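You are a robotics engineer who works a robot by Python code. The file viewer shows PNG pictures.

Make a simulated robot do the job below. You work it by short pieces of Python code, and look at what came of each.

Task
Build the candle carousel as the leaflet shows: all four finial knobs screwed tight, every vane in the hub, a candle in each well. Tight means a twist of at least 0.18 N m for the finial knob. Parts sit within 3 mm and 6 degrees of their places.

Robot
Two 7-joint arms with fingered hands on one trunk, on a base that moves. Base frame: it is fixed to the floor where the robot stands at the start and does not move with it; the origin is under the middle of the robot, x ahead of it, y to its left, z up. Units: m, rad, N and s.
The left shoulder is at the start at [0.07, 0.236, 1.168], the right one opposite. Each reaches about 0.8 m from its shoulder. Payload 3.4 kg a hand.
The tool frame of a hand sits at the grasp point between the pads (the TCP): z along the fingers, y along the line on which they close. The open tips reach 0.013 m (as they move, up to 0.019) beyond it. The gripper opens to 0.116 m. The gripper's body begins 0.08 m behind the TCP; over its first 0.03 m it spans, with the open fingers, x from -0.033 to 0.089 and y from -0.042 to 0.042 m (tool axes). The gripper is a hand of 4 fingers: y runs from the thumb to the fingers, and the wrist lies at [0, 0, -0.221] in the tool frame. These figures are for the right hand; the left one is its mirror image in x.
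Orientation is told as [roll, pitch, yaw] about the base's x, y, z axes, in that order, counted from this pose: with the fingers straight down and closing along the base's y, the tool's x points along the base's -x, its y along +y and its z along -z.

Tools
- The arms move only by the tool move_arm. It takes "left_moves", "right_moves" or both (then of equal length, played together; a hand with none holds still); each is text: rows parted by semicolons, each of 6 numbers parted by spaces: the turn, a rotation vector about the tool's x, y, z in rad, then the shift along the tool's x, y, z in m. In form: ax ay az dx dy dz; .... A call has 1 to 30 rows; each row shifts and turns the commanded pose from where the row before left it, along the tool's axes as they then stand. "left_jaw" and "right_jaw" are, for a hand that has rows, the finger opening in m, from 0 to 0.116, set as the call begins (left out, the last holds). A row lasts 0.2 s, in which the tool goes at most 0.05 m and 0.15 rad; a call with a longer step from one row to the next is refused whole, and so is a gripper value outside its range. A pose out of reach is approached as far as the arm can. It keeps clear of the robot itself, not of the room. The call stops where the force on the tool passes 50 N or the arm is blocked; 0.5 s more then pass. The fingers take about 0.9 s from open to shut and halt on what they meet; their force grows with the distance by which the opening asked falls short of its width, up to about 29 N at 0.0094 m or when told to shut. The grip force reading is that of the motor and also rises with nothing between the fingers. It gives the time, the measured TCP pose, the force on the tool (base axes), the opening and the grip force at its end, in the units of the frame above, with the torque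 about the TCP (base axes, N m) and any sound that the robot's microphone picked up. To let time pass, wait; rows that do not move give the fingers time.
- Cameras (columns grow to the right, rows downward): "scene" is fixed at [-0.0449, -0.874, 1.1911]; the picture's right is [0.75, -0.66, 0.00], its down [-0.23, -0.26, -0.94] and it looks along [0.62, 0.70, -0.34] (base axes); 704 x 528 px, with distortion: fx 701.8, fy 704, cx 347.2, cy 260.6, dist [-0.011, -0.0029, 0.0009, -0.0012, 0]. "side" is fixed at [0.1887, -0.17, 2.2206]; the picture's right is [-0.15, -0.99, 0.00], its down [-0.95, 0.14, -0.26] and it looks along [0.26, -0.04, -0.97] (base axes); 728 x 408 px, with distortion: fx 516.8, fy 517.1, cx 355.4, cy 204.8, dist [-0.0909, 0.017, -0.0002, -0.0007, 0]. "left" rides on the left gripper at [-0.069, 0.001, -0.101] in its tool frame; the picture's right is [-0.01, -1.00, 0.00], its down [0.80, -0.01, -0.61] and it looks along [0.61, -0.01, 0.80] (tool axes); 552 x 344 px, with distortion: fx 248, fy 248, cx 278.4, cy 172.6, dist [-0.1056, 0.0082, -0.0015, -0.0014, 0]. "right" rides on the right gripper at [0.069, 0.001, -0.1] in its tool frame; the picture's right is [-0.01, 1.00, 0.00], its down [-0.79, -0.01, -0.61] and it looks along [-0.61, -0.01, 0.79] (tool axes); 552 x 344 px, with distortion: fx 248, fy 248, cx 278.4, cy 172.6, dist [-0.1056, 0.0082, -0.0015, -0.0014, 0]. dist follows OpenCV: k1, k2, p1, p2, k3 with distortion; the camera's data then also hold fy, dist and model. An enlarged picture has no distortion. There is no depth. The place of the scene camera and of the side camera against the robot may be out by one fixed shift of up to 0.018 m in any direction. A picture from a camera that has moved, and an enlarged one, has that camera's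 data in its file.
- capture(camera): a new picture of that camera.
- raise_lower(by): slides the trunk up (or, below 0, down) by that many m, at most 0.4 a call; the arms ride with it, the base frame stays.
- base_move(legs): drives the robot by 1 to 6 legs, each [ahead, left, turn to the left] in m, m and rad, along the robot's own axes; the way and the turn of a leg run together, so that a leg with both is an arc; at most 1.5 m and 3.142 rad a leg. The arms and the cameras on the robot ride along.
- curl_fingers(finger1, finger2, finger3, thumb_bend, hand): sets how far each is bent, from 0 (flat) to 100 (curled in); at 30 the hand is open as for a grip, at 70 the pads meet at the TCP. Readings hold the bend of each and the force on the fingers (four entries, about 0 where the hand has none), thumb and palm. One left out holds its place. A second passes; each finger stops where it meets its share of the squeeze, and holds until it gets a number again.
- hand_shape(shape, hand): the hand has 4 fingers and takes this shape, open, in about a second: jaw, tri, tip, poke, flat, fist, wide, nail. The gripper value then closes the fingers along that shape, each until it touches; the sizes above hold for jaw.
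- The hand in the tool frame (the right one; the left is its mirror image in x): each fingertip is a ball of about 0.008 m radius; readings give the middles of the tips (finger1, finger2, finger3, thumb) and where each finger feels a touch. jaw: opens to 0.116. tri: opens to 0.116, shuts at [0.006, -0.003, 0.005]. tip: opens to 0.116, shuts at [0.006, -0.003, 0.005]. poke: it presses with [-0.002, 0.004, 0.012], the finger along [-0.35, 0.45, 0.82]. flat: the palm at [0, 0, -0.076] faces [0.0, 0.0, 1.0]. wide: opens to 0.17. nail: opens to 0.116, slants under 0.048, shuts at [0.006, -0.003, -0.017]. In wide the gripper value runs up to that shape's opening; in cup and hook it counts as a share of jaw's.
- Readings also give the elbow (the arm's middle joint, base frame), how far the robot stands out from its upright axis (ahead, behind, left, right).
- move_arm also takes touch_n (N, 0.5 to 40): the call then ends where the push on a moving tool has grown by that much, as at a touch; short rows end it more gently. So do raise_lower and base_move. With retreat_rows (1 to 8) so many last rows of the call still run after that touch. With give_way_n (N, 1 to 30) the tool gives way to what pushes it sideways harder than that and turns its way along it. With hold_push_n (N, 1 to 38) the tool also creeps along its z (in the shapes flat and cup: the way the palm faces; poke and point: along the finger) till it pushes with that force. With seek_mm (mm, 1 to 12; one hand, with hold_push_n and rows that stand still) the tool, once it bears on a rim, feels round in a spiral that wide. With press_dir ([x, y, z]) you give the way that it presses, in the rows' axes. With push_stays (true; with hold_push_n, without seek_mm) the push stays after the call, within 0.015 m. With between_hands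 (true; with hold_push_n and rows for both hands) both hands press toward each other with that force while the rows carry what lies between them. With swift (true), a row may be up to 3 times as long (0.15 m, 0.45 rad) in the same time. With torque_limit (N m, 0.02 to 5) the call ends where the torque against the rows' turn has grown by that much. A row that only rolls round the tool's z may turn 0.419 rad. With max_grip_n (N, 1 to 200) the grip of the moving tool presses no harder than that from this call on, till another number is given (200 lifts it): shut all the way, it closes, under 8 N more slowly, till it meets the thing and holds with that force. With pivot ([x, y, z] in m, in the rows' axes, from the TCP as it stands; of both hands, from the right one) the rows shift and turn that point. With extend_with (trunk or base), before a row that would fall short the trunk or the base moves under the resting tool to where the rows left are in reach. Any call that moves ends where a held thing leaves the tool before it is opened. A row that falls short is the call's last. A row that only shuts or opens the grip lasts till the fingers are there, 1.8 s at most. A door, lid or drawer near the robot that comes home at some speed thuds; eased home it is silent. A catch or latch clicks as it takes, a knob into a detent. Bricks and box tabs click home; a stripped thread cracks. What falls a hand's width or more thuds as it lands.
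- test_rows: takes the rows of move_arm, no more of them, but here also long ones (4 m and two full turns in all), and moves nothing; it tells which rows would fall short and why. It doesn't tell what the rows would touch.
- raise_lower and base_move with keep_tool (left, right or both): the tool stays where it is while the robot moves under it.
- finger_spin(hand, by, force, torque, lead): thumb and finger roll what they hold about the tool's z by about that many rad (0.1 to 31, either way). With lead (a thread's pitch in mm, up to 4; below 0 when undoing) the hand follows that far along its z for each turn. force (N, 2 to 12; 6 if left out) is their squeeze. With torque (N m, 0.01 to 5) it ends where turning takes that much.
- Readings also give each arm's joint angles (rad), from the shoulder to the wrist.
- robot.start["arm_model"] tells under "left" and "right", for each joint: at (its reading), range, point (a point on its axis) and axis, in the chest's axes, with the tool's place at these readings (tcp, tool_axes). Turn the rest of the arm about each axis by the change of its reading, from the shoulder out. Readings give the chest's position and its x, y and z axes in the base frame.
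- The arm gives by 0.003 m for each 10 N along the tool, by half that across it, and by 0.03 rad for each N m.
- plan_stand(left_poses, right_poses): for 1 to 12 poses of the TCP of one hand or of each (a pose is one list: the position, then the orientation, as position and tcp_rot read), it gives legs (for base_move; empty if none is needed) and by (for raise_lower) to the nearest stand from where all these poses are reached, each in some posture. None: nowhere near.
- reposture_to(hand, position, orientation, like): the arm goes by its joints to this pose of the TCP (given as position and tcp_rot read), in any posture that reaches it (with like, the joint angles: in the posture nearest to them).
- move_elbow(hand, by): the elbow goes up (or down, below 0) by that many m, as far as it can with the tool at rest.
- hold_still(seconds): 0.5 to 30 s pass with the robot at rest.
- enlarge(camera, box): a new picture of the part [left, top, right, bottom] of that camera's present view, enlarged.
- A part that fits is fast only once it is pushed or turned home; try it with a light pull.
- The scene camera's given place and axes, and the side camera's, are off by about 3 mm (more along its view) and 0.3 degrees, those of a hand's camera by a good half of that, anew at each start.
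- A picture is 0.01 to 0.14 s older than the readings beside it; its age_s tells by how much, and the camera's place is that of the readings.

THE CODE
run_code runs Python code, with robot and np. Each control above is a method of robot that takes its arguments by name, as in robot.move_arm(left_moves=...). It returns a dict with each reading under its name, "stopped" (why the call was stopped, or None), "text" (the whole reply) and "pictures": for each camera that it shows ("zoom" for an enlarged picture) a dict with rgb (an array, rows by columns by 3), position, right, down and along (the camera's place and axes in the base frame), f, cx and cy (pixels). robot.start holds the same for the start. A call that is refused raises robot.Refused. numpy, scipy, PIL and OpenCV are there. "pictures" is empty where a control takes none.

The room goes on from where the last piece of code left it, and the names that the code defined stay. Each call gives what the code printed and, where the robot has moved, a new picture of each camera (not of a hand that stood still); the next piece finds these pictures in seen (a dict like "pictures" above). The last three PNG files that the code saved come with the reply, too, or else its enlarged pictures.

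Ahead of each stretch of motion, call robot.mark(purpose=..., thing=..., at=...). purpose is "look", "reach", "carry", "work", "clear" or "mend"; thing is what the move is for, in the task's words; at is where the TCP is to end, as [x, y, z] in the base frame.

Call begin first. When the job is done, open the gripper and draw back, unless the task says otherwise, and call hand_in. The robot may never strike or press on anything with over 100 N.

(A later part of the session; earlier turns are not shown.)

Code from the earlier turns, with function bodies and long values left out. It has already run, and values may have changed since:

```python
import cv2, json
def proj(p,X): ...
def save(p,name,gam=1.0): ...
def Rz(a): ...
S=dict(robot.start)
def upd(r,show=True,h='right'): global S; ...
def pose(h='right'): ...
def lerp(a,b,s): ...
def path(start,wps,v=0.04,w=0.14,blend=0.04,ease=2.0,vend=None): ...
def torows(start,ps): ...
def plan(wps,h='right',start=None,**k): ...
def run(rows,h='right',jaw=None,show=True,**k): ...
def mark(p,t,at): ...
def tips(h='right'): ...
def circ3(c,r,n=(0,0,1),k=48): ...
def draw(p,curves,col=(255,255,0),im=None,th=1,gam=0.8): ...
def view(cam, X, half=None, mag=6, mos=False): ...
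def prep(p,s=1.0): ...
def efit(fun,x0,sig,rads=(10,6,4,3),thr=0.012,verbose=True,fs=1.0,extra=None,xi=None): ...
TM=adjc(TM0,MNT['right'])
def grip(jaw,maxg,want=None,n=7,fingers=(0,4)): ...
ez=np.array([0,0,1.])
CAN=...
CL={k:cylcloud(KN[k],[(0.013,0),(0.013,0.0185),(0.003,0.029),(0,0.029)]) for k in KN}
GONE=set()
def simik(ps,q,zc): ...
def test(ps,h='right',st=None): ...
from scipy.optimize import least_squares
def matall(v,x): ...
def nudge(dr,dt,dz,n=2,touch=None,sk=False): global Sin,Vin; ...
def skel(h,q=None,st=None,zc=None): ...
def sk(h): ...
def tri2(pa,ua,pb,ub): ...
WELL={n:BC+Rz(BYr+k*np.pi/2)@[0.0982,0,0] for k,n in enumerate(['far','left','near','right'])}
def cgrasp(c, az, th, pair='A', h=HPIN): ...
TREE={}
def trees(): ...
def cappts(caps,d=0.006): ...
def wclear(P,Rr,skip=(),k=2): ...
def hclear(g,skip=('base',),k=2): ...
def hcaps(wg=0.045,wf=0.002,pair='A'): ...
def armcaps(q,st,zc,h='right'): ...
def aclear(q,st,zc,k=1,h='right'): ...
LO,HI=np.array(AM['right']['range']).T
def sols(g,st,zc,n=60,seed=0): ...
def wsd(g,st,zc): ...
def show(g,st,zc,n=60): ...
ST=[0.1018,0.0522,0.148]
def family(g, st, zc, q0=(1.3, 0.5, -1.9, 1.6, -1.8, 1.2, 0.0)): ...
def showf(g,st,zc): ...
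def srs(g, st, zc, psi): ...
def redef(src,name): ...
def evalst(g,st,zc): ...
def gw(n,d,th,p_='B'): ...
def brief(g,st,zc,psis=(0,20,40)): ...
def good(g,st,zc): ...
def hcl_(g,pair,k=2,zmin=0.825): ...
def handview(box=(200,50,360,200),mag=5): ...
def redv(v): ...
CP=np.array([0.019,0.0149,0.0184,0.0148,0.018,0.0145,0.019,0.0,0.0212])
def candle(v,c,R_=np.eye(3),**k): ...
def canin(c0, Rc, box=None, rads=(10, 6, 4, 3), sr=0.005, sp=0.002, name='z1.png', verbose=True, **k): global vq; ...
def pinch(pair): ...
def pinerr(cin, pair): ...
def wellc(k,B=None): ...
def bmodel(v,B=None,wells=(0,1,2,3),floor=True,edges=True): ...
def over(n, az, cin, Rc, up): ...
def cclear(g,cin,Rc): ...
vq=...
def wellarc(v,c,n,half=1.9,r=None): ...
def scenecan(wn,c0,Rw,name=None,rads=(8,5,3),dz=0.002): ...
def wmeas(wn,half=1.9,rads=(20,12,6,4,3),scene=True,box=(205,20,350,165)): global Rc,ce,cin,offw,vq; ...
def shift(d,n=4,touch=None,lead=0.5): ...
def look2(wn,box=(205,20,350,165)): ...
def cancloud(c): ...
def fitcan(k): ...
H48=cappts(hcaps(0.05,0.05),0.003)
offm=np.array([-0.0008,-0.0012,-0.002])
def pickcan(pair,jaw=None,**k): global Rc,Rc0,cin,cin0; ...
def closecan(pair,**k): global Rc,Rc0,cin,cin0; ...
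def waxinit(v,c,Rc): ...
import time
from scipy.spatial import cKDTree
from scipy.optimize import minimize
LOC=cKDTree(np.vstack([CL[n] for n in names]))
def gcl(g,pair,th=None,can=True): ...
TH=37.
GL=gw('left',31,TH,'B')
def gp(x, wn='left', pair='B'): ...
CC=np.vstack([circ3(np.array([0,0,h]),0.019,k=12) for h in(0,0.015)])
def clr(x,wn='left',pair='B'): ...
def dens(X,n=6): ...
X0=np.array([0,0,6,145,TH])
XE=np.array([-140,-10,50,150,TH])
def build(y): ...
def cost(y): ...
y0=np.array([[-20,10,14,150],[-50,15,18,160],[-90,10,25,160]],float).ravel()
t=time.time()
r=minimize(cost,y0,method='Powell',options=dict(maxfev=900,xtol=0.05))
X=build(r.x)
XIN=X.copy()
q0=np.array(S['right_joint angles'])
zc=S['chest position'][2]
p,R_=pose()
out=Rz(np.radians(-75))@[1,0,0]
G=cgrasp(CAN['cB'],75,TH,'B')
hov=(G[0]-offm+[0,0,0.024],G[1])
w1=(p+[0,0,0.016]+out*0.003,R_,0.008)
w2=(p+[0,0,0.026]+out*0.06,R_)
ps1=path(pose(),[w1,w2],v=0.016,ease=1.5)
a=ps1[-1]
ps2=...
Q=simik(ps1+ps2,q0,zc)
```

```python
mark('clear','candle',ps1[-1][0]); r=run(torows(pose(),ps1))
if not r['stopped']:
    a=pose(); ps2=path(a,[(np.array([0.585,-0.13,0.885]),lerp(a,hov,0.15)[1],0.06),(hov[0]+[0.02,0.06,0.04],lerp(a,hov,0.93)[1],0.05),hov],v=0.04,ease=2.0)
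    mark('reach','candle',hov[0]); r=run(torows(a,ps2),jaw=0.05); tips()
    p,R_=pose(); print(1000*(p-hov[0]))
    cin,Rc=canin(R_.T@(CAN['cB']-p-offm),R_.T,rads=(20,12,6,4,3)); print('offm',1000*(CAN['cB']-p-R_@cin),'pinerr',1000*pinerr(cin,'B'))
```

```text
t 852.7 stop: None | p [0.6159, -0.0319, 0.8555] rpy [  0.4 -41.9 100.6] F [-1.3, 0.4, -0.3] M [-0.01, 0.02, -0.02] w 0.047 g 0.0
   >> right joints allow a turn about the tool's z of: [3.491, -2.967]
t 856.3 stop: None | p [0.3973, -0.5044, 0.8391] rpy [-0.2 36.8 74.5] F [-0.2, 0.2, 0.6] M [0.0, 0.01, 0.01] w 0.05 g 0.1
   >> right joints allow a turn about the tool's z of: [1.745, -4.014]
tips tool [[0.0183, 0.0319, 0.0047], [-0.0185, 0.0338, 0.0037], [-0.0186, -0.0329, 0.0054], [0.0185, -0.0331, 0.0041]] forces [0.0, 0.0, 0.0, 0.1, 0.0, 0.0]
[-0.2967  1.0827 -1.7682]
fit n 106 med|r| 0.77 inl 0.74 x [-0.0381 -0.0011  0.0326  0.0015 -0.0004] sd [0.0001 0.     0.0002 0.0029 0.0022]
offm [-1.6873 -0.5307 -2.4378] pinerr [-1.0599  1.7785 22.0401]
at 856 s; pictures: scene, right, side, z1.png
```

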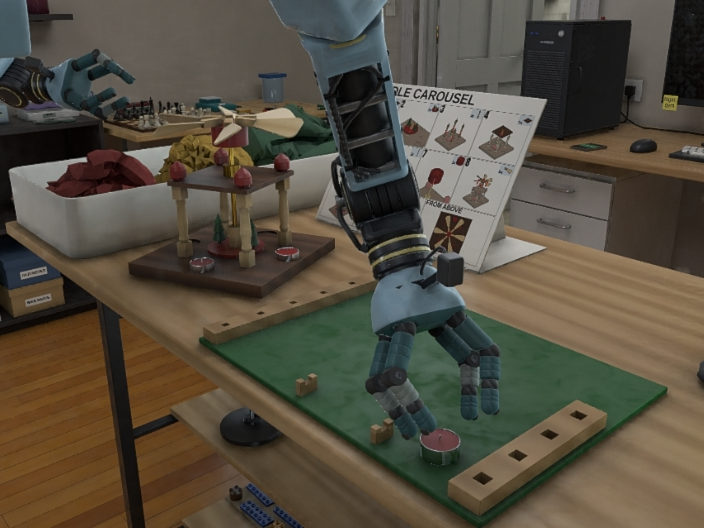

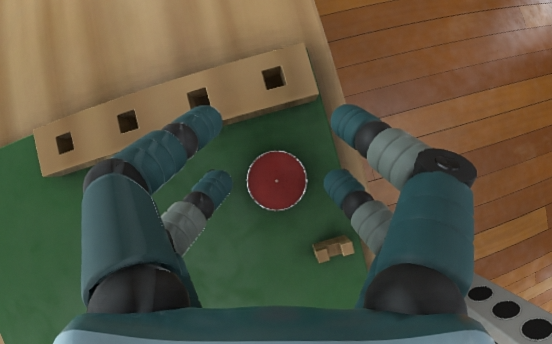

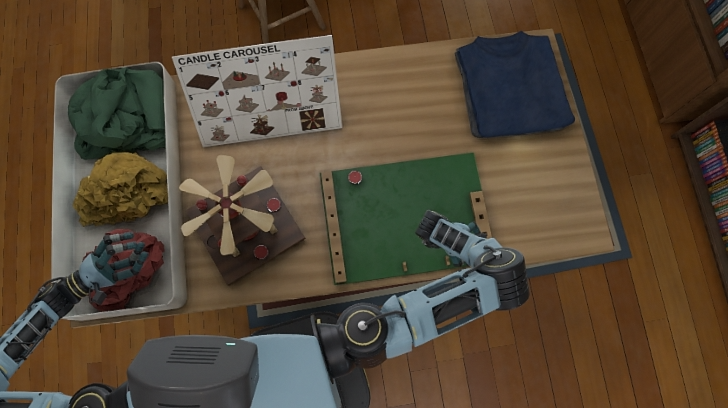

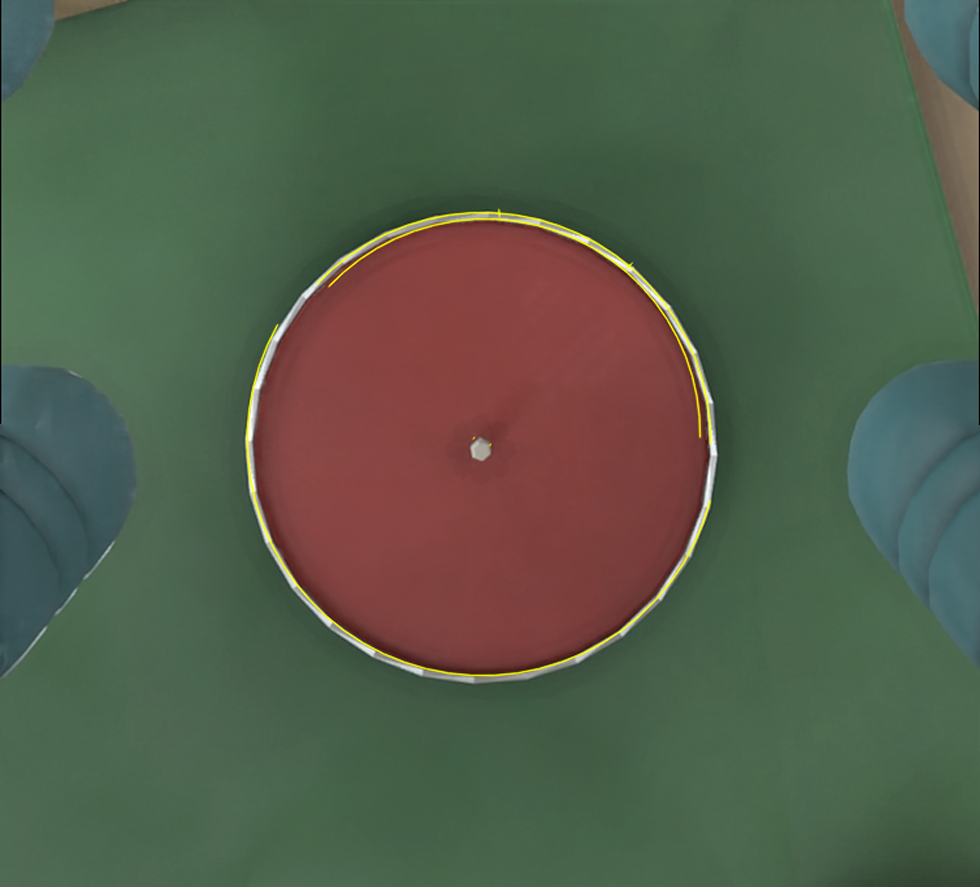

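```python
print(CP)
def ctop(v,c,R_,sides=None): return [circ3(c+R_[:,2]*CP[1],CP[0],R_[:,2],k=72),circ3(c+R_[:,2]*CP[5],CP[4],R_[:,2],k=72)]
for i in (0,1):
    x=efit(lambda x:[(vq,[ctop(vq,x,Rc)[i]])],cin,[0.002]*3,rads=(4,3,2)); print(i,'offm',1000*(CAN['cB']-p-R_@x),'pinerr',1000*pinerr(x,'B'))
x=efit(lambda x:[(vq,ctop(vq,x,Rc))],cin,[0.002]*3,rads=(4,3,2)); print('offm',1000*(CAN['cB']-p-R_@x),'pinerr',1000*pinerr(x,'B'))
save(cv2.resize(draw(vq,ctop(vq,x,Rc),gam=0.7),None,fx=1.3,fy=1.3,interpolation=cv2.INTER_CUBIC),'z1.png')
v=view('scene',CAN['cB']+[0,0,0.025],half=(58,44)); prep(v)
T=p+np.array(S['right_fingertips'])@R_.T+offm
def ball(v,c,r=0.008):
    d=v['position']-c; return circ3(c,r,d/np.linalg.norm(d),k=40)
save(cv2.resize(draw(v,[ball(v,t) for t in T]+candle(v,CAN['cB']),gam=0.7),None,fx=1.4,fy=1.4,interpolation=cv2.INTER_CUBIC),'z2.png')
```

```text
[0.019  0.0149 0.0184 0.0148 0.018  0.0145 0.019  0.     0.0212]
fit n 66 med|r| 0.71 inl 0.82 x [-0.0398 -0.0013  0.0343] sd [0.0001 0.     0.0002]
0 offm [-1.951  -0.8404 -0.0846] pinerr [-1.3236  1.4688 24.3934]
fit n 62 med|r| 0.75 inl 0.89 x [-0.0381 -0.0008  0.032 ] sd [0.0002 0.     0.0002]
1 offm [-1.5007 -0.9497 -2.9004] pinerr [-0.8732  1.3594 21.5776]
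fit n 94 med|r| 0.72 inl 0.73 x [-0.0385 -0.001   0.0329] sd [0.0001 0.     0.0001]
offm [-1.6154 -0.6664 -2.034 ] pinerr [-0.9879  1.6428 22.4439]
at 856 s; pictures: z1.png, z2.png
```

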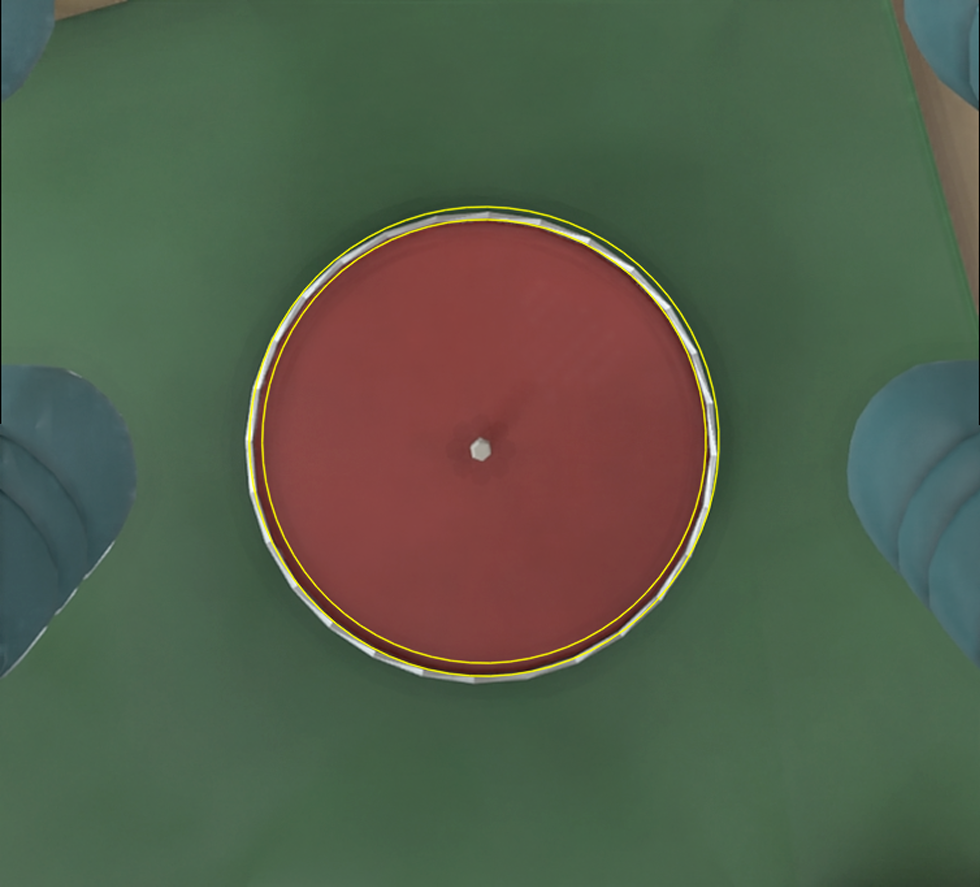

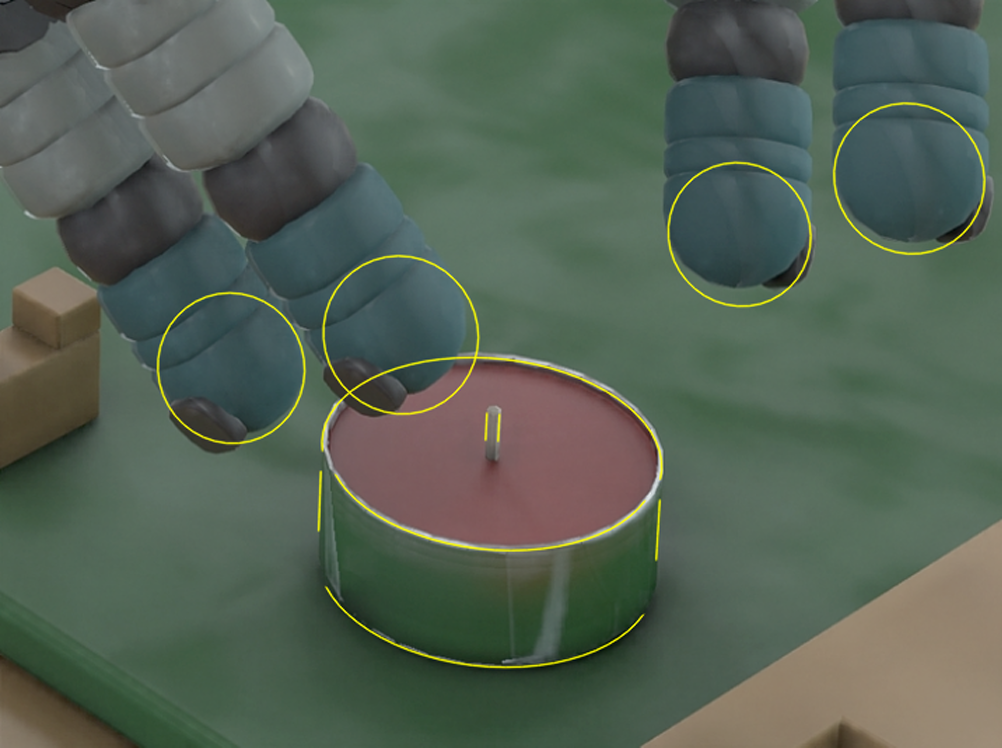

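```python
from scipy.ndimage import map_coordinates, gaussian_filter1d
def rimfit(v,c,R_,verbose=True,rin=0.0183,rout=0.0189,span=0.003,its=3):
    im=v['rgb'].astype(np.float32); red=im[...,0]-im[...,1]; g=im[...,2]
    th=np.linspace(0,2*np.pi,120,endpoint=False); U=np.c_[np.cos(th),np.sin(th),0*th]@R_.T; x=np.array(c,float)
    for it in range(its):
        rr=np.linspace(0.0186-span,0.0186+span,121)
        P=(x+R_[:,2]*0.0149)[None,None]+U[:,None]*rr[None,:,None]; uv=proj(v,P.reshape(-1,3)); 
        B=map_coordinates(g,uv[:,::-1].T,order=1).reshape(120,-1); B=gaussian_filter1d(B,1.5,axis=1); d=np.gradient(B,axis=1)
        k=B.argmax(1); ok=(k>8)&(k<112)&(B.max(1)-np.maximum(B[:,:5].mean(1),0)>25)
        ri=np.array([rr[max(0,j-16)+np.argmax(d[i,max(0,j-16):j+1])] for i,j in enumerate(k)]); ro=np.array([rr[j+np.argmin(d[i,j:j+17])] for i,j in enumerate(k)])
        obs=proj(v,x+R_[:,2]*0.0149+U*((ri+ro)/2)[:,None]); c2=proj(v,x+R_[:,2]*0.0149)[0]; nrm=obs-c2; nrm/=np.linalg.norm(nrm,axis=1)[:,None]
        s=least_squares(lambda y:((proj(v,y+R_[:,2]*0.0149+U*(rin+rout)/2)-obs)*nrm).sum(1)[ok],x,loss='soft_l1',f_scale=0.7,x_scale=0.001); x=s.x; span=0.0018
    if verbose: print('rim n',ok.sum(),'med',np.round(np.median(np.abs(s.fun)),2),'width',np.round(1000*np.median((ro-ri)[ok]),2))
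    return x
x=rimfit(vq,cin,Rc); print('offm',1000*(CAN['cB']-p-R_@x),'pinerr',1000*pinerr(x,'B'))
save(cv2.resize(draw(vq,[circ3(x+Rc[:,2]*0.0149,0.0186,Rc[:,2],k=72),[x+Rc[:,2]*0.0212]],gam=0.7),None,fx=1.3,fy=1.3,interpolation=cv2.INTER_CUBIC),'z1.png')
```

```text
rim n 120 med 0.29 width 0.51
offm [-1.9478 -1.0343 -3.2812] pinerr [-1.3203  1.2749 21.1968]
at 856 s; pictures: z1.png
```

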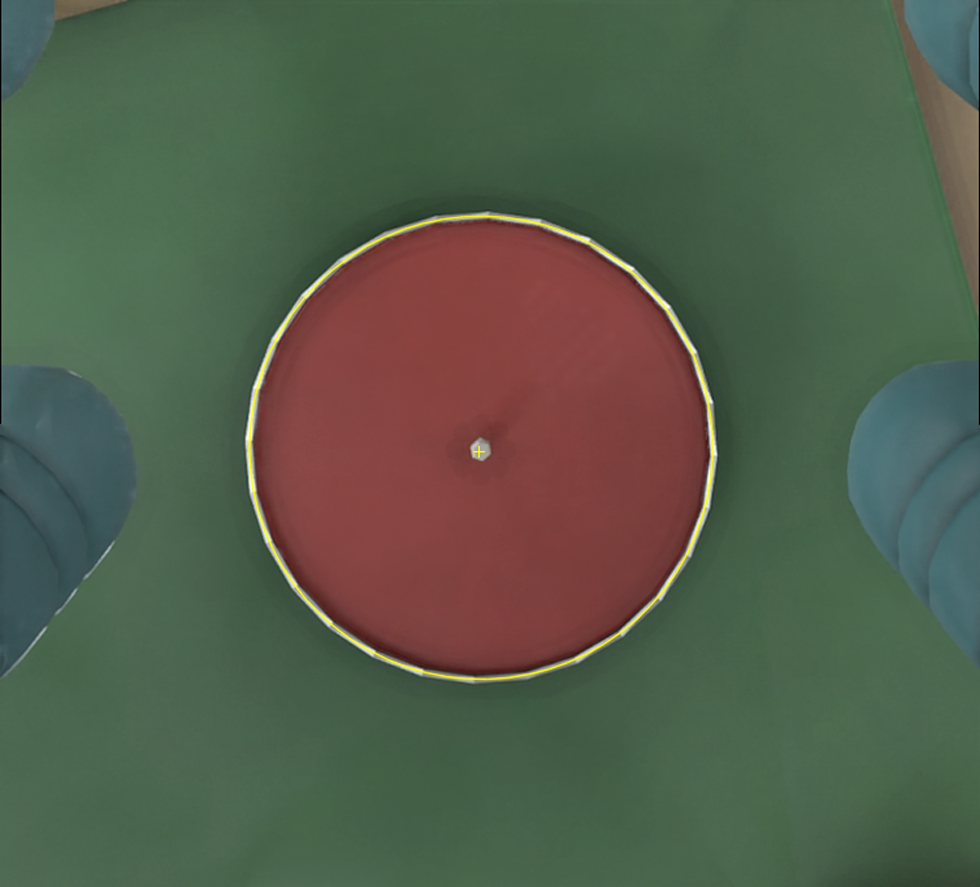

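```python
def canB(c0,Rc,name='z1.png'):
    global vq
    v=dict(TM,f=248.,cx=278.4,cy=172.6); u_,w_=proj(v,c0+Rc[:,2]*0.008)[0]
    vq=handview(box=(u_-62,w_-56,u_+62,w_+56),mag=6); x=rimfit(vq,c0,Rc,rin=0.0185,rout=0.019)
    if name: save(cv2.resize(draw(vq,[circ3(x+Rc[:,2]*0.0149,0.01875,Rc[:,2],k=72),[x+Rc[:,2]*0.0212]],gam=0.7),None,fx=1.3,fy=1.3,interpolation=cv2.INTER_CUBIC),name)
    return x
def sceneB(c,name='z2.png'):
    p,R_=pose(); v=view('scene',c+[0,0,0.015],half=(58,44)); prep(v)
    T=c+(np.array(S['right_fingertips'])-cin)@R_.T
    save(cv2.resize(draw(v,[ball(v,t) for t in T]+candle(v,c),gam=0.7),None,fx=1.4,fy=1.4,interpolation=cv2.INTER_CUBIC),name)
cin=canB(cin,Rc,None); e=pinerr(cin,'B'); print(1000*e)
p,R_=pose(); tg=(p-e,R_); mark('reach','candle',tg[0])
r=run(plan([(tg[0]+[0,0,0.013],R_,0.005),tg],v=0.008,ease=1.0),touch_n=3); tips()
p2,R2=pose(); Rc=R2.T; cin=canB(R2.T@(p+R_@cin-p2),Rc); e=1000*pinerr(cin,'B'); l=np.cross(R2[:,1],ez); print('pinch error along / across / up',round(e@l,2),round(e@R2[:,1],2),round(e[2],2),'offm',1000*(CAN['cB']-p2-R2@cin))
sceneB(CAN['cB'])
```

```text
rim n 120 med 0.34 width 0.51
[-1.3327  1.2229 22.3261]
t 857.8 stop: None | p [0.3983, -0.5067, 0.8165] rpy [-0.2 36.8 74.5] F [-1.1, 0.6, 0.6] M [0.02, -0.06, 0.03] w 0.05 g 0.1
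   >> right joints allow a turn about the tool's z of: [1.745, -4.189]
tips tool [[0.0183, 0.0319, 0.0047], [-0.0185, 0.0338, 0.0037], [-0.0186, -0.0329, 0.0054], [0.0185, -0.0331, 0.0041]] forces [0.0, 0.0, 0.0, 0.0, 0.0, 0.1]
rim n 120 med 0.34 width 0.52
pinch error along / across / up -0.68 -0.26 -0.03 offm [-1.5579 -0.7214 -1.8954]
at 858 s; pictures: scene, right, side, z1.png, z2.png
```

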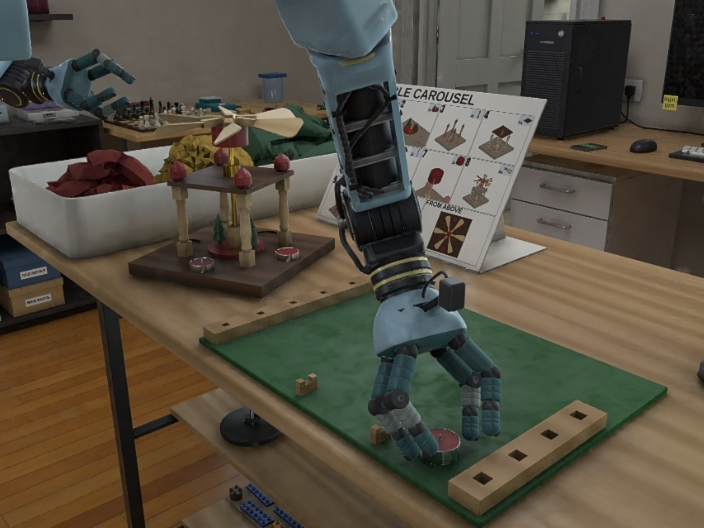

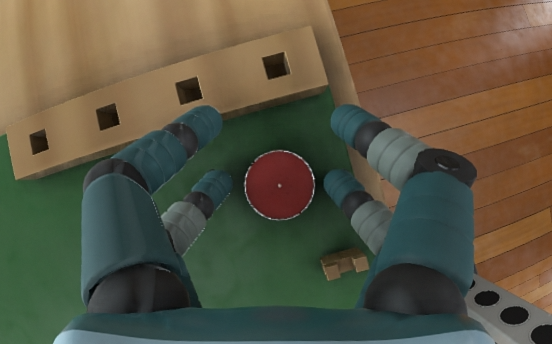

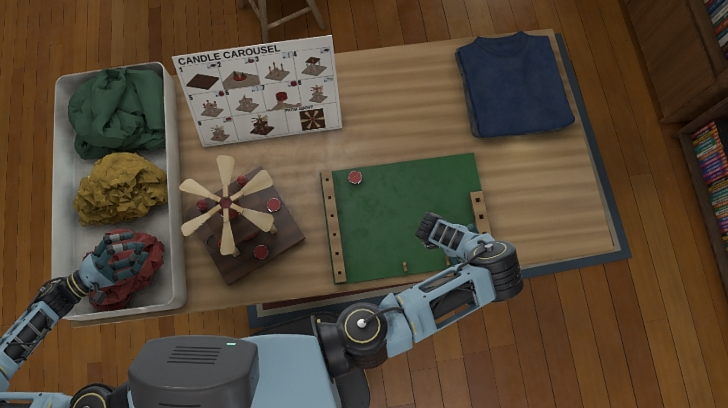

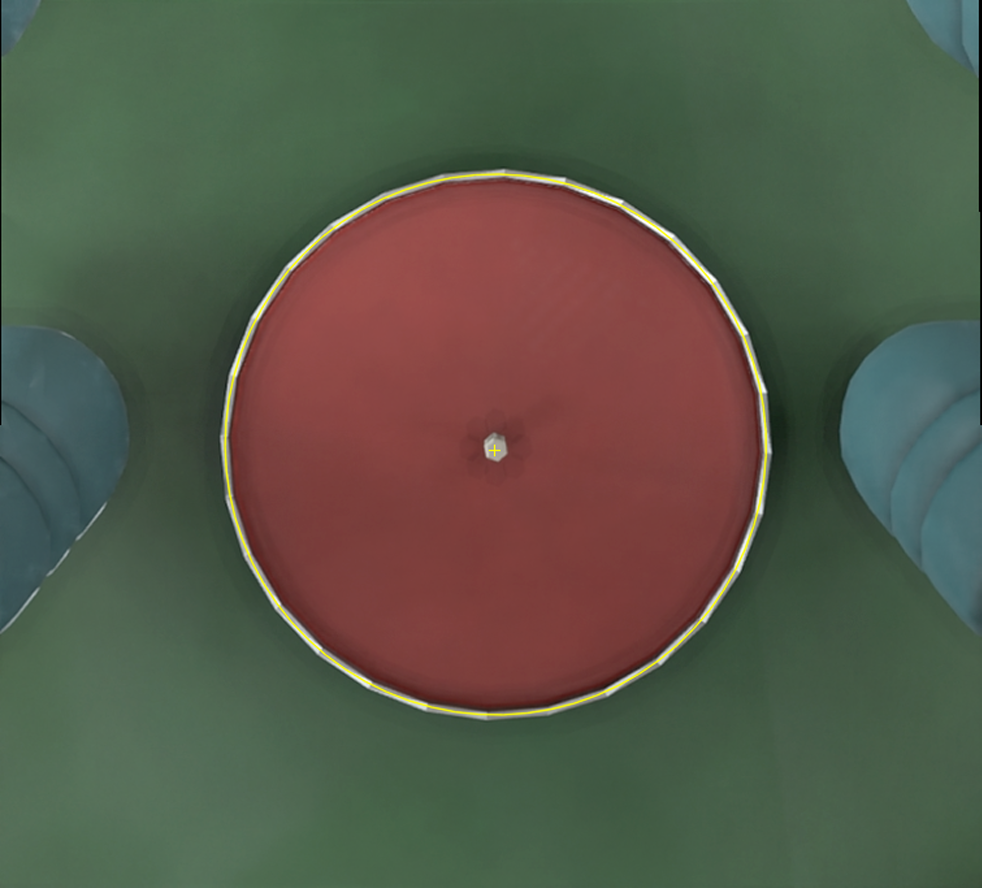

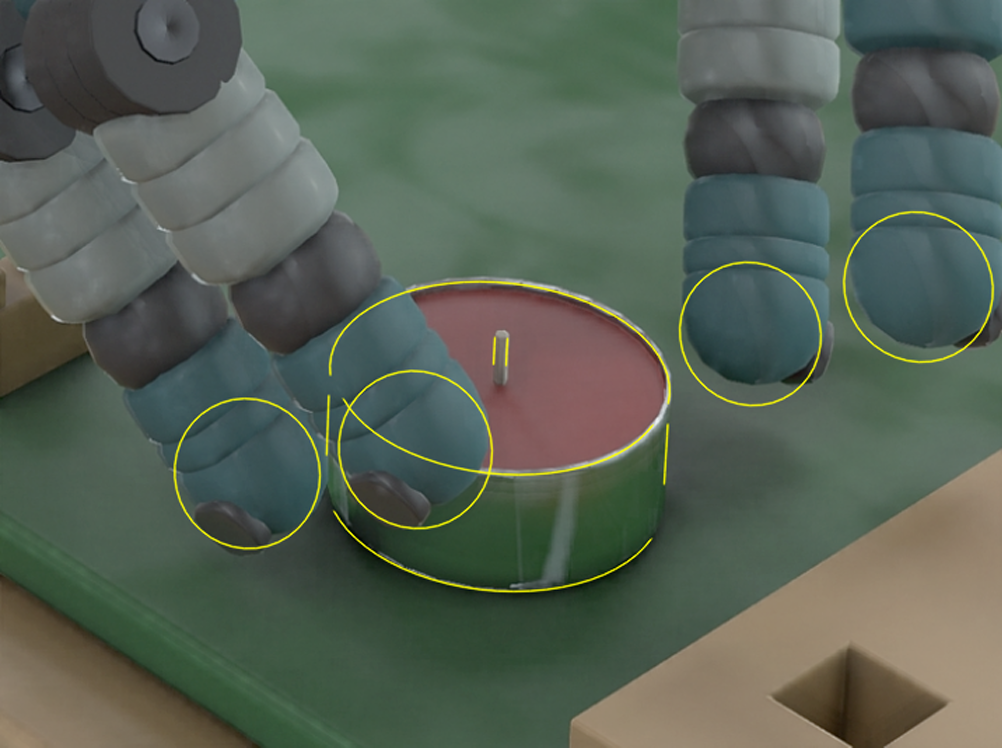

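```python
cin0,Rc0=cin.copy(),Rc.copy()
ok=grip(0.003,6,n=5,fingers=(1,2)); print(ok,S['right_bend'],S.get('right_touch'))
cin=canB(cin0,Rc0); print('change',1000*(cin-cin0),'pinch in candle',1000*Rc.T@(pinch('B')-cin))
sceneB(CAN['cB'])
```

```text
t 863.8 stop: None | p [0.3984, -0.5069, 0.8165] rpy [-0.2 36.8 74.5] F [-0.2, -0.9, 0.3] M [0.03, 0.03, -0.02] w 0.0169 g 6.2
   >> right joints allow a turn about the tool's z of: [1.745, -4.189]
tips tool [[0.0188, 0.0069, 0.0023], [-0.0187, 0.0245, 0.0046], [-0.0191, -0.0254, 0.0044], [0.0192, -0.0081, 0.0029]] forces [0.0, 5.0, 5.1, 0.1, 0.1, 0.0]
True [71.0, 59.0, 59.0, 68.0] [None, [-0.0188, 0.0196, 0.0035], [-0.0178, -0.0183, 0.0046], None]
rim n 114 med 0.5 width 0.51
change [-0.0724 -0.7442 -0.5254] pinch in candle [-0.0267 -1.0881 11.5931]
at 866 s; pictures: scene, right, side, z1.png, z2.png
```

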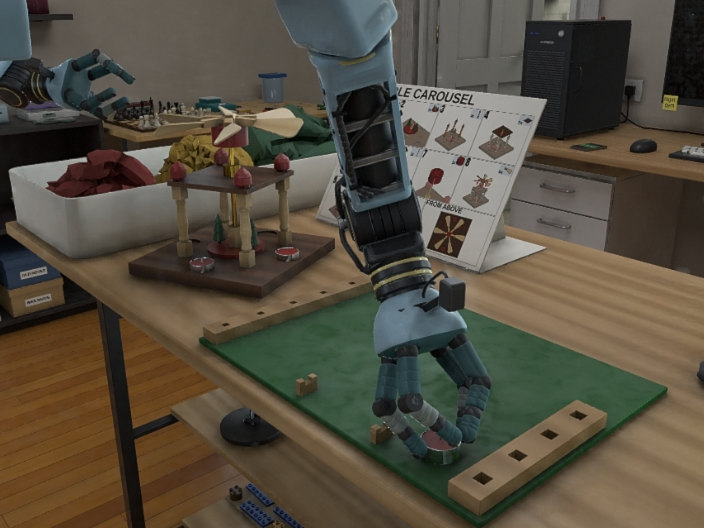

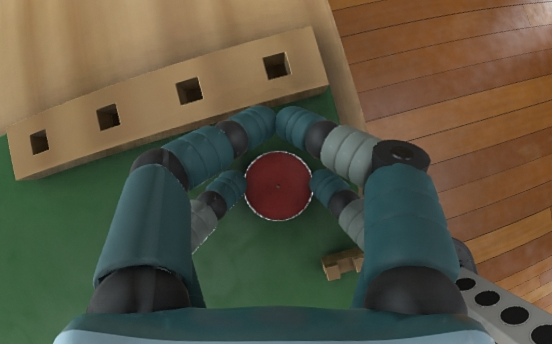

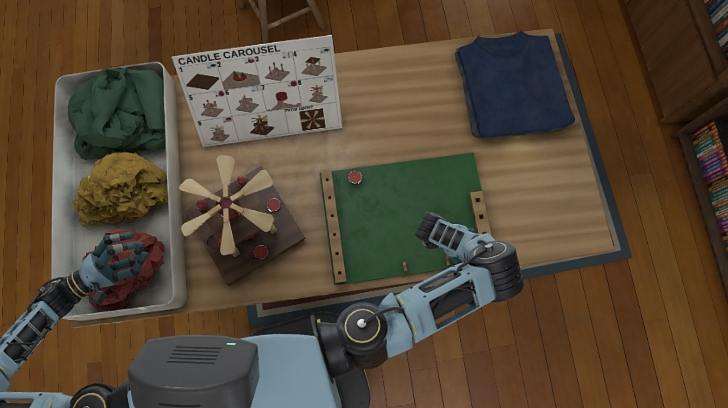

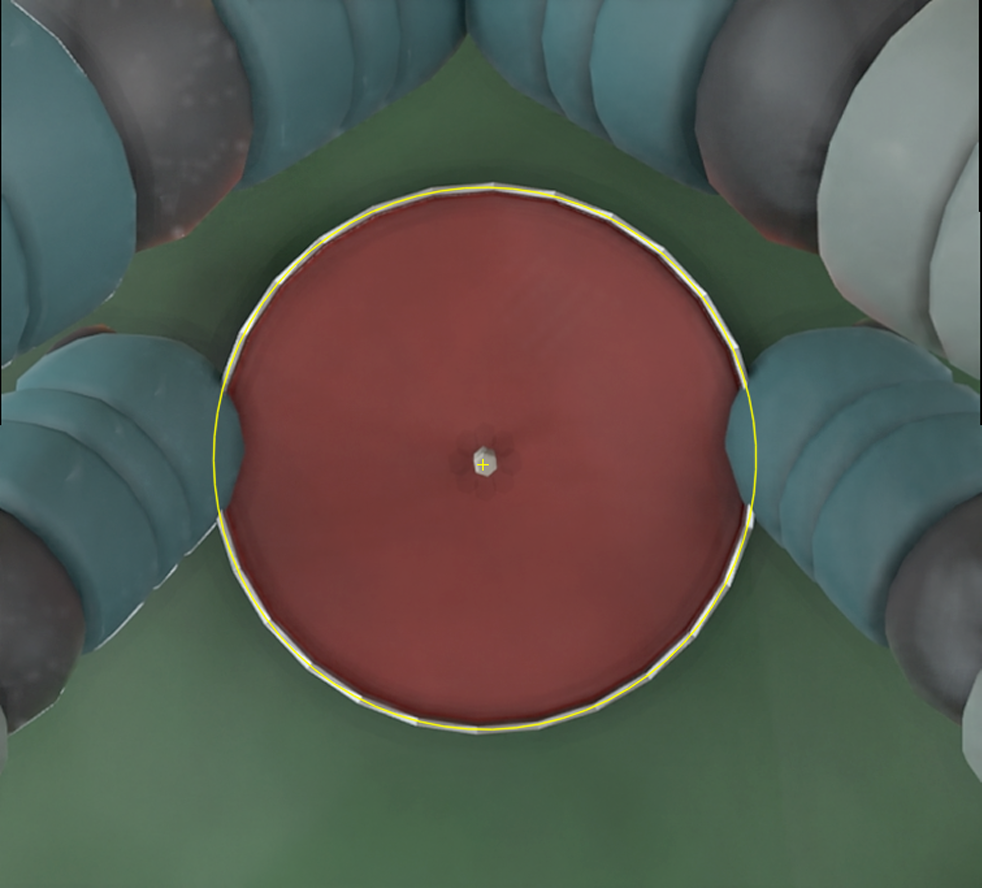

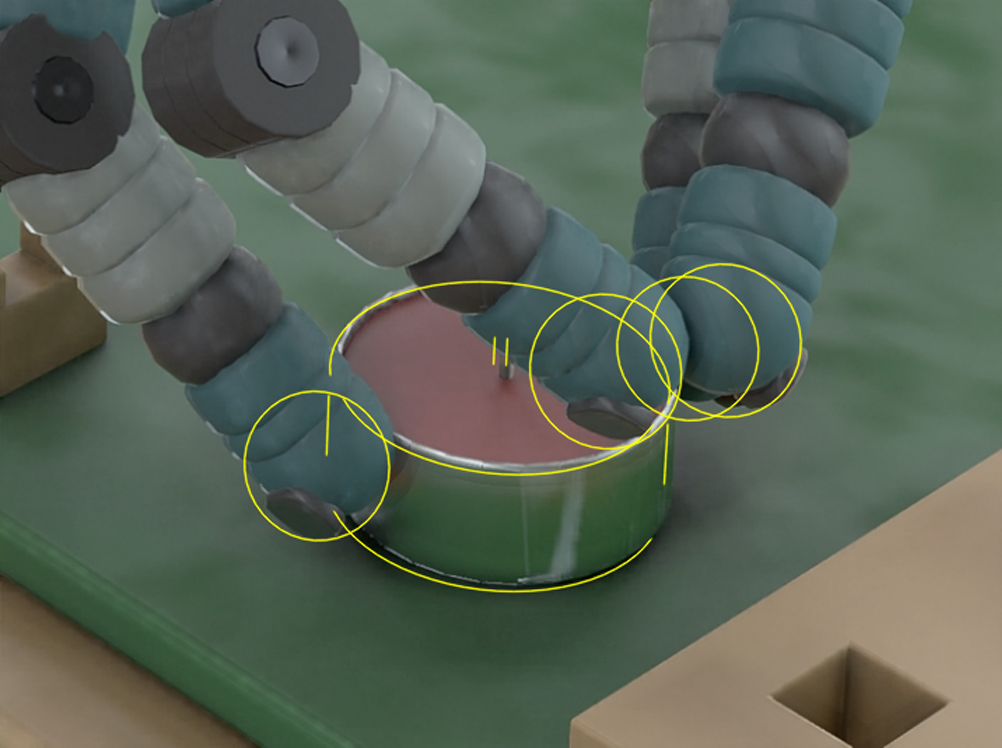

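```python
GONE.add('cB'); trees(); LOC=cKDTree(np.vstack([CL[n] for n in TREE if n!='base']))
q0=np.array(S['right_joint angles']); zc=S['chest position'][2]; print(q0,zc,S['robot x, y, heading'],S['chest position'],S['stands out'])
def gq(x,wn='left'):
    g=over(wn,x[3],cin,Rc,0.001*x[2]); return (g[0]+0.001*np.r_[x[0],x[1],0],g[1])
p,R_=pose(); ST0=list(ST)
gm=gq([-115,-270,75,110,TH])
psA=path(pose(),[(p+[0,0,0.05],R_,0.03),gm],v=0.04,ease=2.0)
QA=simik(psA,q0,zc)
for g,q in list(zip(psA,QA))[::2]: print(np.round(g[0],3),hcl_(g,'B'),cclear(g,cin,Rc),np.round(q,2))
for st in ([0.05,0.17,0.148],[0.03,0.17,0.148],[0.05,0.2,0.148],[0.04,0.22,0.148],[0.07,0.2,0.148]):
    ST=st; d=np.array([st[0]-ST0[0],st[1]-ST0[1],0]); a=(psA[-1][0]+d,psA[-1][1])
    psB=path(a,[gq(XIN[-1])],v=0.04)+[gq(x) for x in dens(XIN[::-1],3)]+[gq([0,0,-3,145,TH])]
    QB=simik(psB,QA[-1,:7],zc); print(st,np.round(a[0],3),'min arm',min(aclear(q[:7],ST,zc)[0][1] for q in QB),'q XE',np.round(QB[-14],2),'q end',np.round(QB[-1],2),'maxerr',QB[:,7].max().round(4),'D',round(wsd(psB[-1],ST,zc),3),aclear(QB[-1,:7],ST,zc))
ST=ST0
```

```text
[ 1.218  1.466 -2.251  1.691 -2.32   1.105  1.147] 1.2905 [0.1032, 0.0474, 0.148] [0.1011, 0.0502, 1.2905] [0.455, 0.263, 0.565, 0.625]
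[ 0.398 -0.507  0.829] [('prack', 27), ('cr2', 28)] [('table', 22)] [ 1.24  1.51 -2.24  1.72 -2.32  1.13  1.11  0.  ]
[ 0.4  -0.47  0.87] [('cr2', 40), ('table', 64)] [('cr2', 38)] [ 1.31  1.62 -2.19  1.95 -2.39  1.3   1.08  0.  ]
[ 0.402 -0.393  0.876] [('cr0', 68), ('table', 71)] [('cr0', 59)] [ 1.3   1.51 -2.2   2.13 -2.44  1.45  1.22  0.  ]
[ 0.405 -0.316  0.883] [('cr0', 54), ('table', 77)] [('cr0', 51)] [ 1.28  1.3  -2.19  2.23 -2.43  1.59  1.38  0.  ]
[ 0.408 -0.239  0.889] [('table', 84), ('rack', 89)] [('rack', 79)] [ 1.25  1.03 -2.14  2.26 -2.36  1.72  1.51  0.  ]
[ 0.41  -0.162  0.896] [('rack', 68), ('m4', 81)] [('rack', 66)] [ 1.21  0.75 -2.06  2.21 -2.26  1.84  1.58  0.  ]
[ 0.413 -0.098  0.901] [('m3', 64), ('m4', 64)] [('rack', 74)] [ 1.18  0.52 -1.99  2.11 -2.19  1.91  1.59  0.  ]
[0.05, 0.17, 0.148] [0.361 0.033 0.902] min arm 22 q XE [ 1.23  0.04 -2.1   1.81 -2.37  1.74  1.11  0.  ] q end [ 1.17 -0.03 -2.07  1.19 -2.34  1.41  0.78  0.  ] maxerr 0.0002 D 0.509 [('tub', 22)]
[0.03, 0.17, 0.148] [0.341 0.033 0.902] min arm 21 q XE [ 1.25  0.06 -2.09  1.77 -2.36  1.7   1.06  0.  ] q end [ 1.17 -0.04 -2.06  1.11 -2.33  1.37  0.73  0.  ] maxerr 0.0002 D 0.521 [('tub', 21)]
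[0.05, 0.2, 0.148] [0.361 0.063 0.902] min arm 23 q XE [ 1.25  0.13 -2.13  1.91 -2.4   1.74  1.13  0.  ] q end [ 1.2   0.07 -2.09  1.32 -2.37  1.4   0.82  0.  ] maxerr 0.0002 D 0.491 [('tub', 23)]
[0.04, 0.22, 0.148] [0.351 0.083 0.902] min arm 23 q XE [ 1.27  0.2  -2.15  1.96 -2.42  1.71  1.12  0.  ] q end [ 1.22  0.13 -2.1   1.35 -2.38  1.38  0.81  0.  ] maxerr 0.0002 D 0.486 [('tub', 23)]
[0.07, 0.2, 0.148] [0.381 0.063 0.902] min arm 24 q XE [ 1.23  0.1  -2.14  1.94 -2.4   1.77  1.18  0.  ] q end [ 1.2   0.08 -2.1   1.38 -2.38  1.44  0.88  0.  ] maxerr 0.0001 D 0.481 [('tub', 24)]
at 866 s; pictures: none, as the robot has not moved
```

```python
print(LO,HI)
gm=gq([-105,-300,70,100,TH])
psA=path(pose(),[(p+[0,0,0.05],R_,0.03),gm],v=0.04,ease=2.0); QA=simik(psA,q0,zc); print(np.round(QA[-1],2))
for st in ([0.05,0.17,0.148],[0.05,0.19,0.148],[0.06,0.2,0.148],[0.07,0.2,0.148],[0.07,0.22,0.148],[0.05,0.22,0.148]):
    ST=st; d=np.array([st[0]-ST0[0],st[1]-ST0[1],0]); a=(psA[-1][0]+d,psA[-1][1])
    psB=path(a,[gq(XIN[-1])],v=0.04)+[gq(x) for x in dens(XIN[::-1],3)]+[gq([0,0,-3,145,TH])]
    QB=simik(psB,QA[-1,:7],zc); print(st,'vanes',min(wclear(*cappts(armcaps(q[:7],ST,zc),0.012),skip=('tub',),k=1)[0][::-1] for q in QB),'margin',np.round(np.minimum(QB[:,:7]-LO,HI-QB[:,:7]).min(0),2),'elbow',np.round(skel('right',QB[-1,:7],ST,zc)[2][3],3))
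ST=ST0
print(test(psA))
```

```text
[-1.1519 -0.4014 -2.5656  0.0349 -2.8623 -2.0071 -3.002 ] [2.9671 2.5656 2.5656 2.5133 2.8623 2.0071 3.002 ]
[ 1.21  0.57 -1.98  2.07 -2.12  1.86  1.65  0.  ]
[0.05, 0.17, 0.148] vanes (32, 'm2') margin [1.72 0.37 0.45 0.45 0.52 0.14 1.37] elbow [0.391 0.018 1.176]
[0.05, 0.19, 0.148] vanes (31, 'm2') margin [1.7  0.43 0.43 0.45 0.5  0.14 1.37] elbow [0.397 0.02  1.18 ]
[0.06, 0.2, 0.148] vanes (28, 'm2') margin [1.71 0.47 0.42 0.45 0.48 0.14 1.37] elbow [0.41  0.021 1.182]
[0.07, 0.2, 0.148] vanes (26, 'm2') margin [1.71 0.47 0.41 0.45 0.49 0.14 1.37] elbow [0.42  0.02  1.182]
[0.07, 0.22, 0.148] vanes (25, 'm2') margin [1.7  0.53 0.38 0.45 0.46 0.14 1.37] elbow [0.424 0.023 1.186]
[0.05, 0.22, 0.148] vanes (29, 'm2') margin [1.69 0.53 0.39 0.45 0.46 0.15 1.37] elbow [0.404 0.024 1.186]
every row is in reach
right fingertips at the last pose, as now bent (base frame): [[0.416, -0.132, 0.907], [0.393, -0.107, 0.882], [0.442, -0.098, 0.883], [0.431, -0.13, 0.906]]
at 868 s; pictures: scene, side
```

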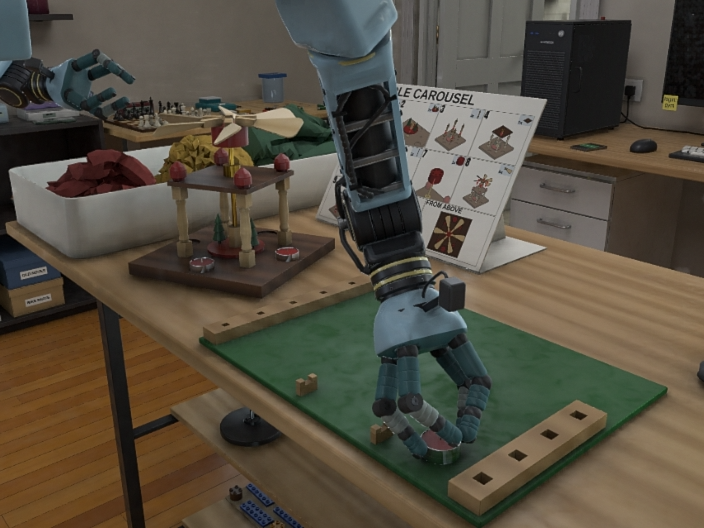

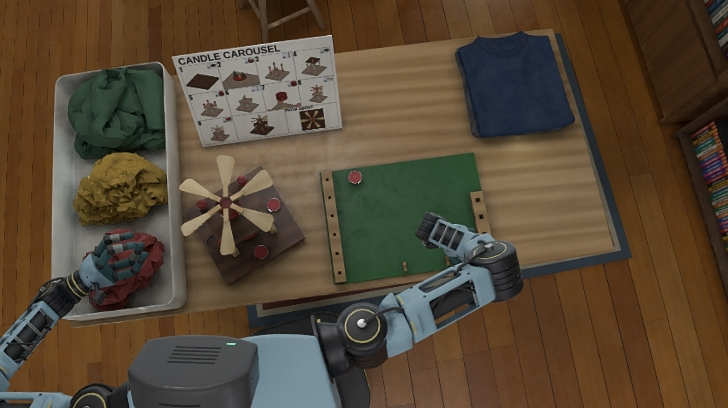

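```python
ST1=[0.052,0.18,0.148]
gm=gq([-120,-310,65,100,TH])
psA=path(pose(),[(p+[0,0,0.05],R_,0.03),gm],v=0.04,ease=2.0); QA=simik(psA,q0,zc); print(np.round(QA[-1],2),len(psA))
for g in psA: print(np.round(g[0],3),hcl_(g,'B'),cclear(g,cin,Rc))
d=np.array([ST1[0]-ST0[0],ST1[1]-ST0[1],0])
for s in np.linspace(0,1,6):
    g=(gm[0]+s*d,gm[1]); st=[ST0[0]+s*d[0],ST0[1]+s*d[1],0.148]; print(np.round(g[0],3),hcl_(g,'B'),cclear(g,cin,Rc),aclear(QA[-1,:7],st,zc),aclear(np.array(S['left_joint angles']),st,zc,h='left'))
a=(gm[0]+d,gm[1]); psB=path(a,[gq(XIN[-1])],v=0.04); ST=ST1; QB=simik(psB,QA[-1,:7],zc)
for g,q in zip(psB,QB): print(np.round(g[0],3),hcl_(g,'B'),cclear(g,cin,Rc),aclear(q[:7],ST,zc),np.round(q,2))
ST=ST0; print(Rz(0.148).T@d)
```

```text
[ 1.18  0.6  -2.01  2.11 -2.15  1.86  1.68  0.  ] 13
[ 0.398 -0.507  0.829] [('prack', 27), ('cr2', 28)] [('table', 22)]
[ 0.398 -0.504  0.855] [('cr2', 43), ('prack', 45)] [('cr2', 37)]
[ 0.399 -0.471  0.869] [('cr2', 40), ('table', 64)] [('cr2', 37)]
[ 0.4   -0.432  0.872] [('cr2', 46), ('table', 66)] [('cr2', 40)]
[ 0.401 -0.394  0.874] [('cr0', 67), ('table', 69)] [('cr2', 57)]
[ 0.401 -0.356  0.877] [('cr0', 49), ('table', 71)] [('cr0', 45)]
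[ 0.402 -0.317  0.879] [('cr0', 51), ('table', 74)] [('cr0', 47)]
[ 0.403 -0.279  0.882] [('cr0', 70), ('table', 76)] [('cr0', 60)]
[ 0.404 -0.241  0.884] [('table', 79), ('rack', 89)] [('rack', 76)]
[ 0.404 -0.202  0.887] [('rack', 67), ('table', 82)] [('rack', 59)]
[ 0.405 -0.164  0.89 ] [('rack', 62), ('m4', 70)] [('rack', 60)]
[ 0.406 -0.139  0.891] [('rack', 64), ('m4', 67)] [('rack', 61)]
[ 0.406 -0.126  0.892] [('rack', 65), ('m4', 65)] [('rack', 62)]
[ 0.406 -0.126  0.892] [('rack', 65), ('m4', 65)] [('rack', 62)] [('m4', 58)] [('tub', 57)]
[ 0.396 -0.1    0.892] [('m3', 56), ('m4', 67)] [('rack', 65)] [('m3', 47)] [('tub', 58)]
[ 0.386 -0.075  0.892] [('m3', 50), ('m4', 72)] [('rack', 77)] [('m3', 39)] [('tub', 60)]
[ 0.376 -0.049  0.892] [('m3', 50), ('m4', 75)] [('table', 84)] [('m3', 39)] [('tub', 63)]
[ 0.366 -0.024  0.892] [('m3', 56), ('m4', 82)] [('table', 84)] [('m3', 47)] [('tub', 68)]
[0.356 0.002 0.892] [('m3', 61), ('table', 87)] [('table', 84)] [('m3', 60)] [('tub', 79)]
[0.358 0.011 0.891] [('m3', 62), ('deck', 84)] [('table', 84)] [('m3', 66)] [ 1.18  0.57 -2.01  2.1  -2.16  1.87  1.66  0.  ]
[0.362 0.028 0.89 ] [('m3', 65), ('deck', 77)] [('table', 82)] [('m3', 76)] [ 1.18  0.51 -2.02  2.08 -2.18  1.87  1.62  0.  ]
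[0.367 0.053 0.888] [('m3', 59), ('deck', 66)] [('table', 80)] [('m3', 78)] [ 1.19  0.41 -2.03  2.04 -2.21  1.87  1.55  0.  ]
[0.373 0.079 0.886] [('m3', 53), ('deck', 59)] [('base', 73)] [('m3', 78)] [ 1.2   0.33 -2.05  2.01 -2.24  1.86  1.48  0.  ]
[0.379 0.104 0.884] [('m3', 45), ('deck', 49)] [('base', 64)] [('m3', 79)] [ 1.21  0.25 -2.07  1.97 -2.27  1.84  1.4   0.  ]
[0.384 0.13  0.881] [('m3', 41), ('deck', 47)] [('base', 56)] [('m3', 80)] [ 1.22  0.18 -2.09  1.93 -2.3   1.82  1.31  0.  ]
[0.39  0.155 0.879] [('m3', 44), ('deck', 55)] [('base', 52)] [('m3', 81)] [ 1.23  0.12 -2.1   1.89 -2.33  1.78  1.22  0.  ]
[0.393 0.172 0.878] [('tub', 39), ('m3', 50)] [('base', 51)] [('m3', 81)] [ 1.24  0.08 -2.11  1.86 -2.35  1.75  1.16  0.  ]
[0.395 0.181 0.877] [('tub', 31), ('m3', 54)] [('base', 50)] [('m3', 82)] [ 1.25  0.06 -2.12  1.85 -2.36  1.73  1.13  0.  ]
[-0.0304  0.1337  0.    ]
at 868 s; pictures: none, as the robot has not moved
```

```python
mark('carry','candle',gm[0]); r=run(torows(pose(),psA)); tips()
if not r['stopped'] and min(S['right_finger forces'][1:3])>3:
    mark('carry','candle',gm[0]+d); leg=Rz(0.148).T@d
    r=upd(robot.base_move(legs=[[float(leg[0]),float(leg[1]),0.0]])); tips(); print(S['robot x, y, heading'],S['chest position'],S['left_position'],S['right_joint angles'])
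    c1=canB(cin,Rc); print(1000*(c1-cin))
```

```text
t 871.3 stop: None | p [0.404, -0.1247, 0.8928] rpy [-0.1 37.2 99.9] F [-0.9, 1.1, 0.1] M [0.0, 0.01, -0.01] w 0.0169 g 6.4
   >> right joints allow a turn about the tool's z of: [1.396, -4.887]
tips tool [[0.0188, 0.0069, 0.0023], [-0.0187, 0.0245, 0.0046], [-0.0189, -0.0241, 0.0045], [0.0192, -0.0081, 0.0029]] forces [0.1, 4.9, 4.9, 0.1, 0.0, 0.0]
t 873.2 stop: None | p [0.3554, 0.0061, 0.8922] rpy [-0.1 37.2 99.9] F [0.2, -0.6, -0.3] M [-0.05, -0.03, -0.01] w 0.0169 g 6.3
tips tool [[0.0188, 0.0069, 0.0023], [-0.0187, 0.0245, 0.0046], [-0.0189, -0.0241, 0.0045], [0.0192, -0.0081, 0.0029]] forces [0.1, 5.0, 5.0, 0.0, 0.0, 0.0]
[0.0488, 0.1823, 0.143] [0.0506, 0.1812, 1.2925] [0.4284, 0.4451, 1.0627] [1.222, 0.564, -2.051, 2.108, -2.119, 1.84, 1.714]
rim n 110 med 0.63 width 0.48
[-0.194  -0.0421  0.2484]
at 874 s; pictures: scene, right, left, side, z1.png
```

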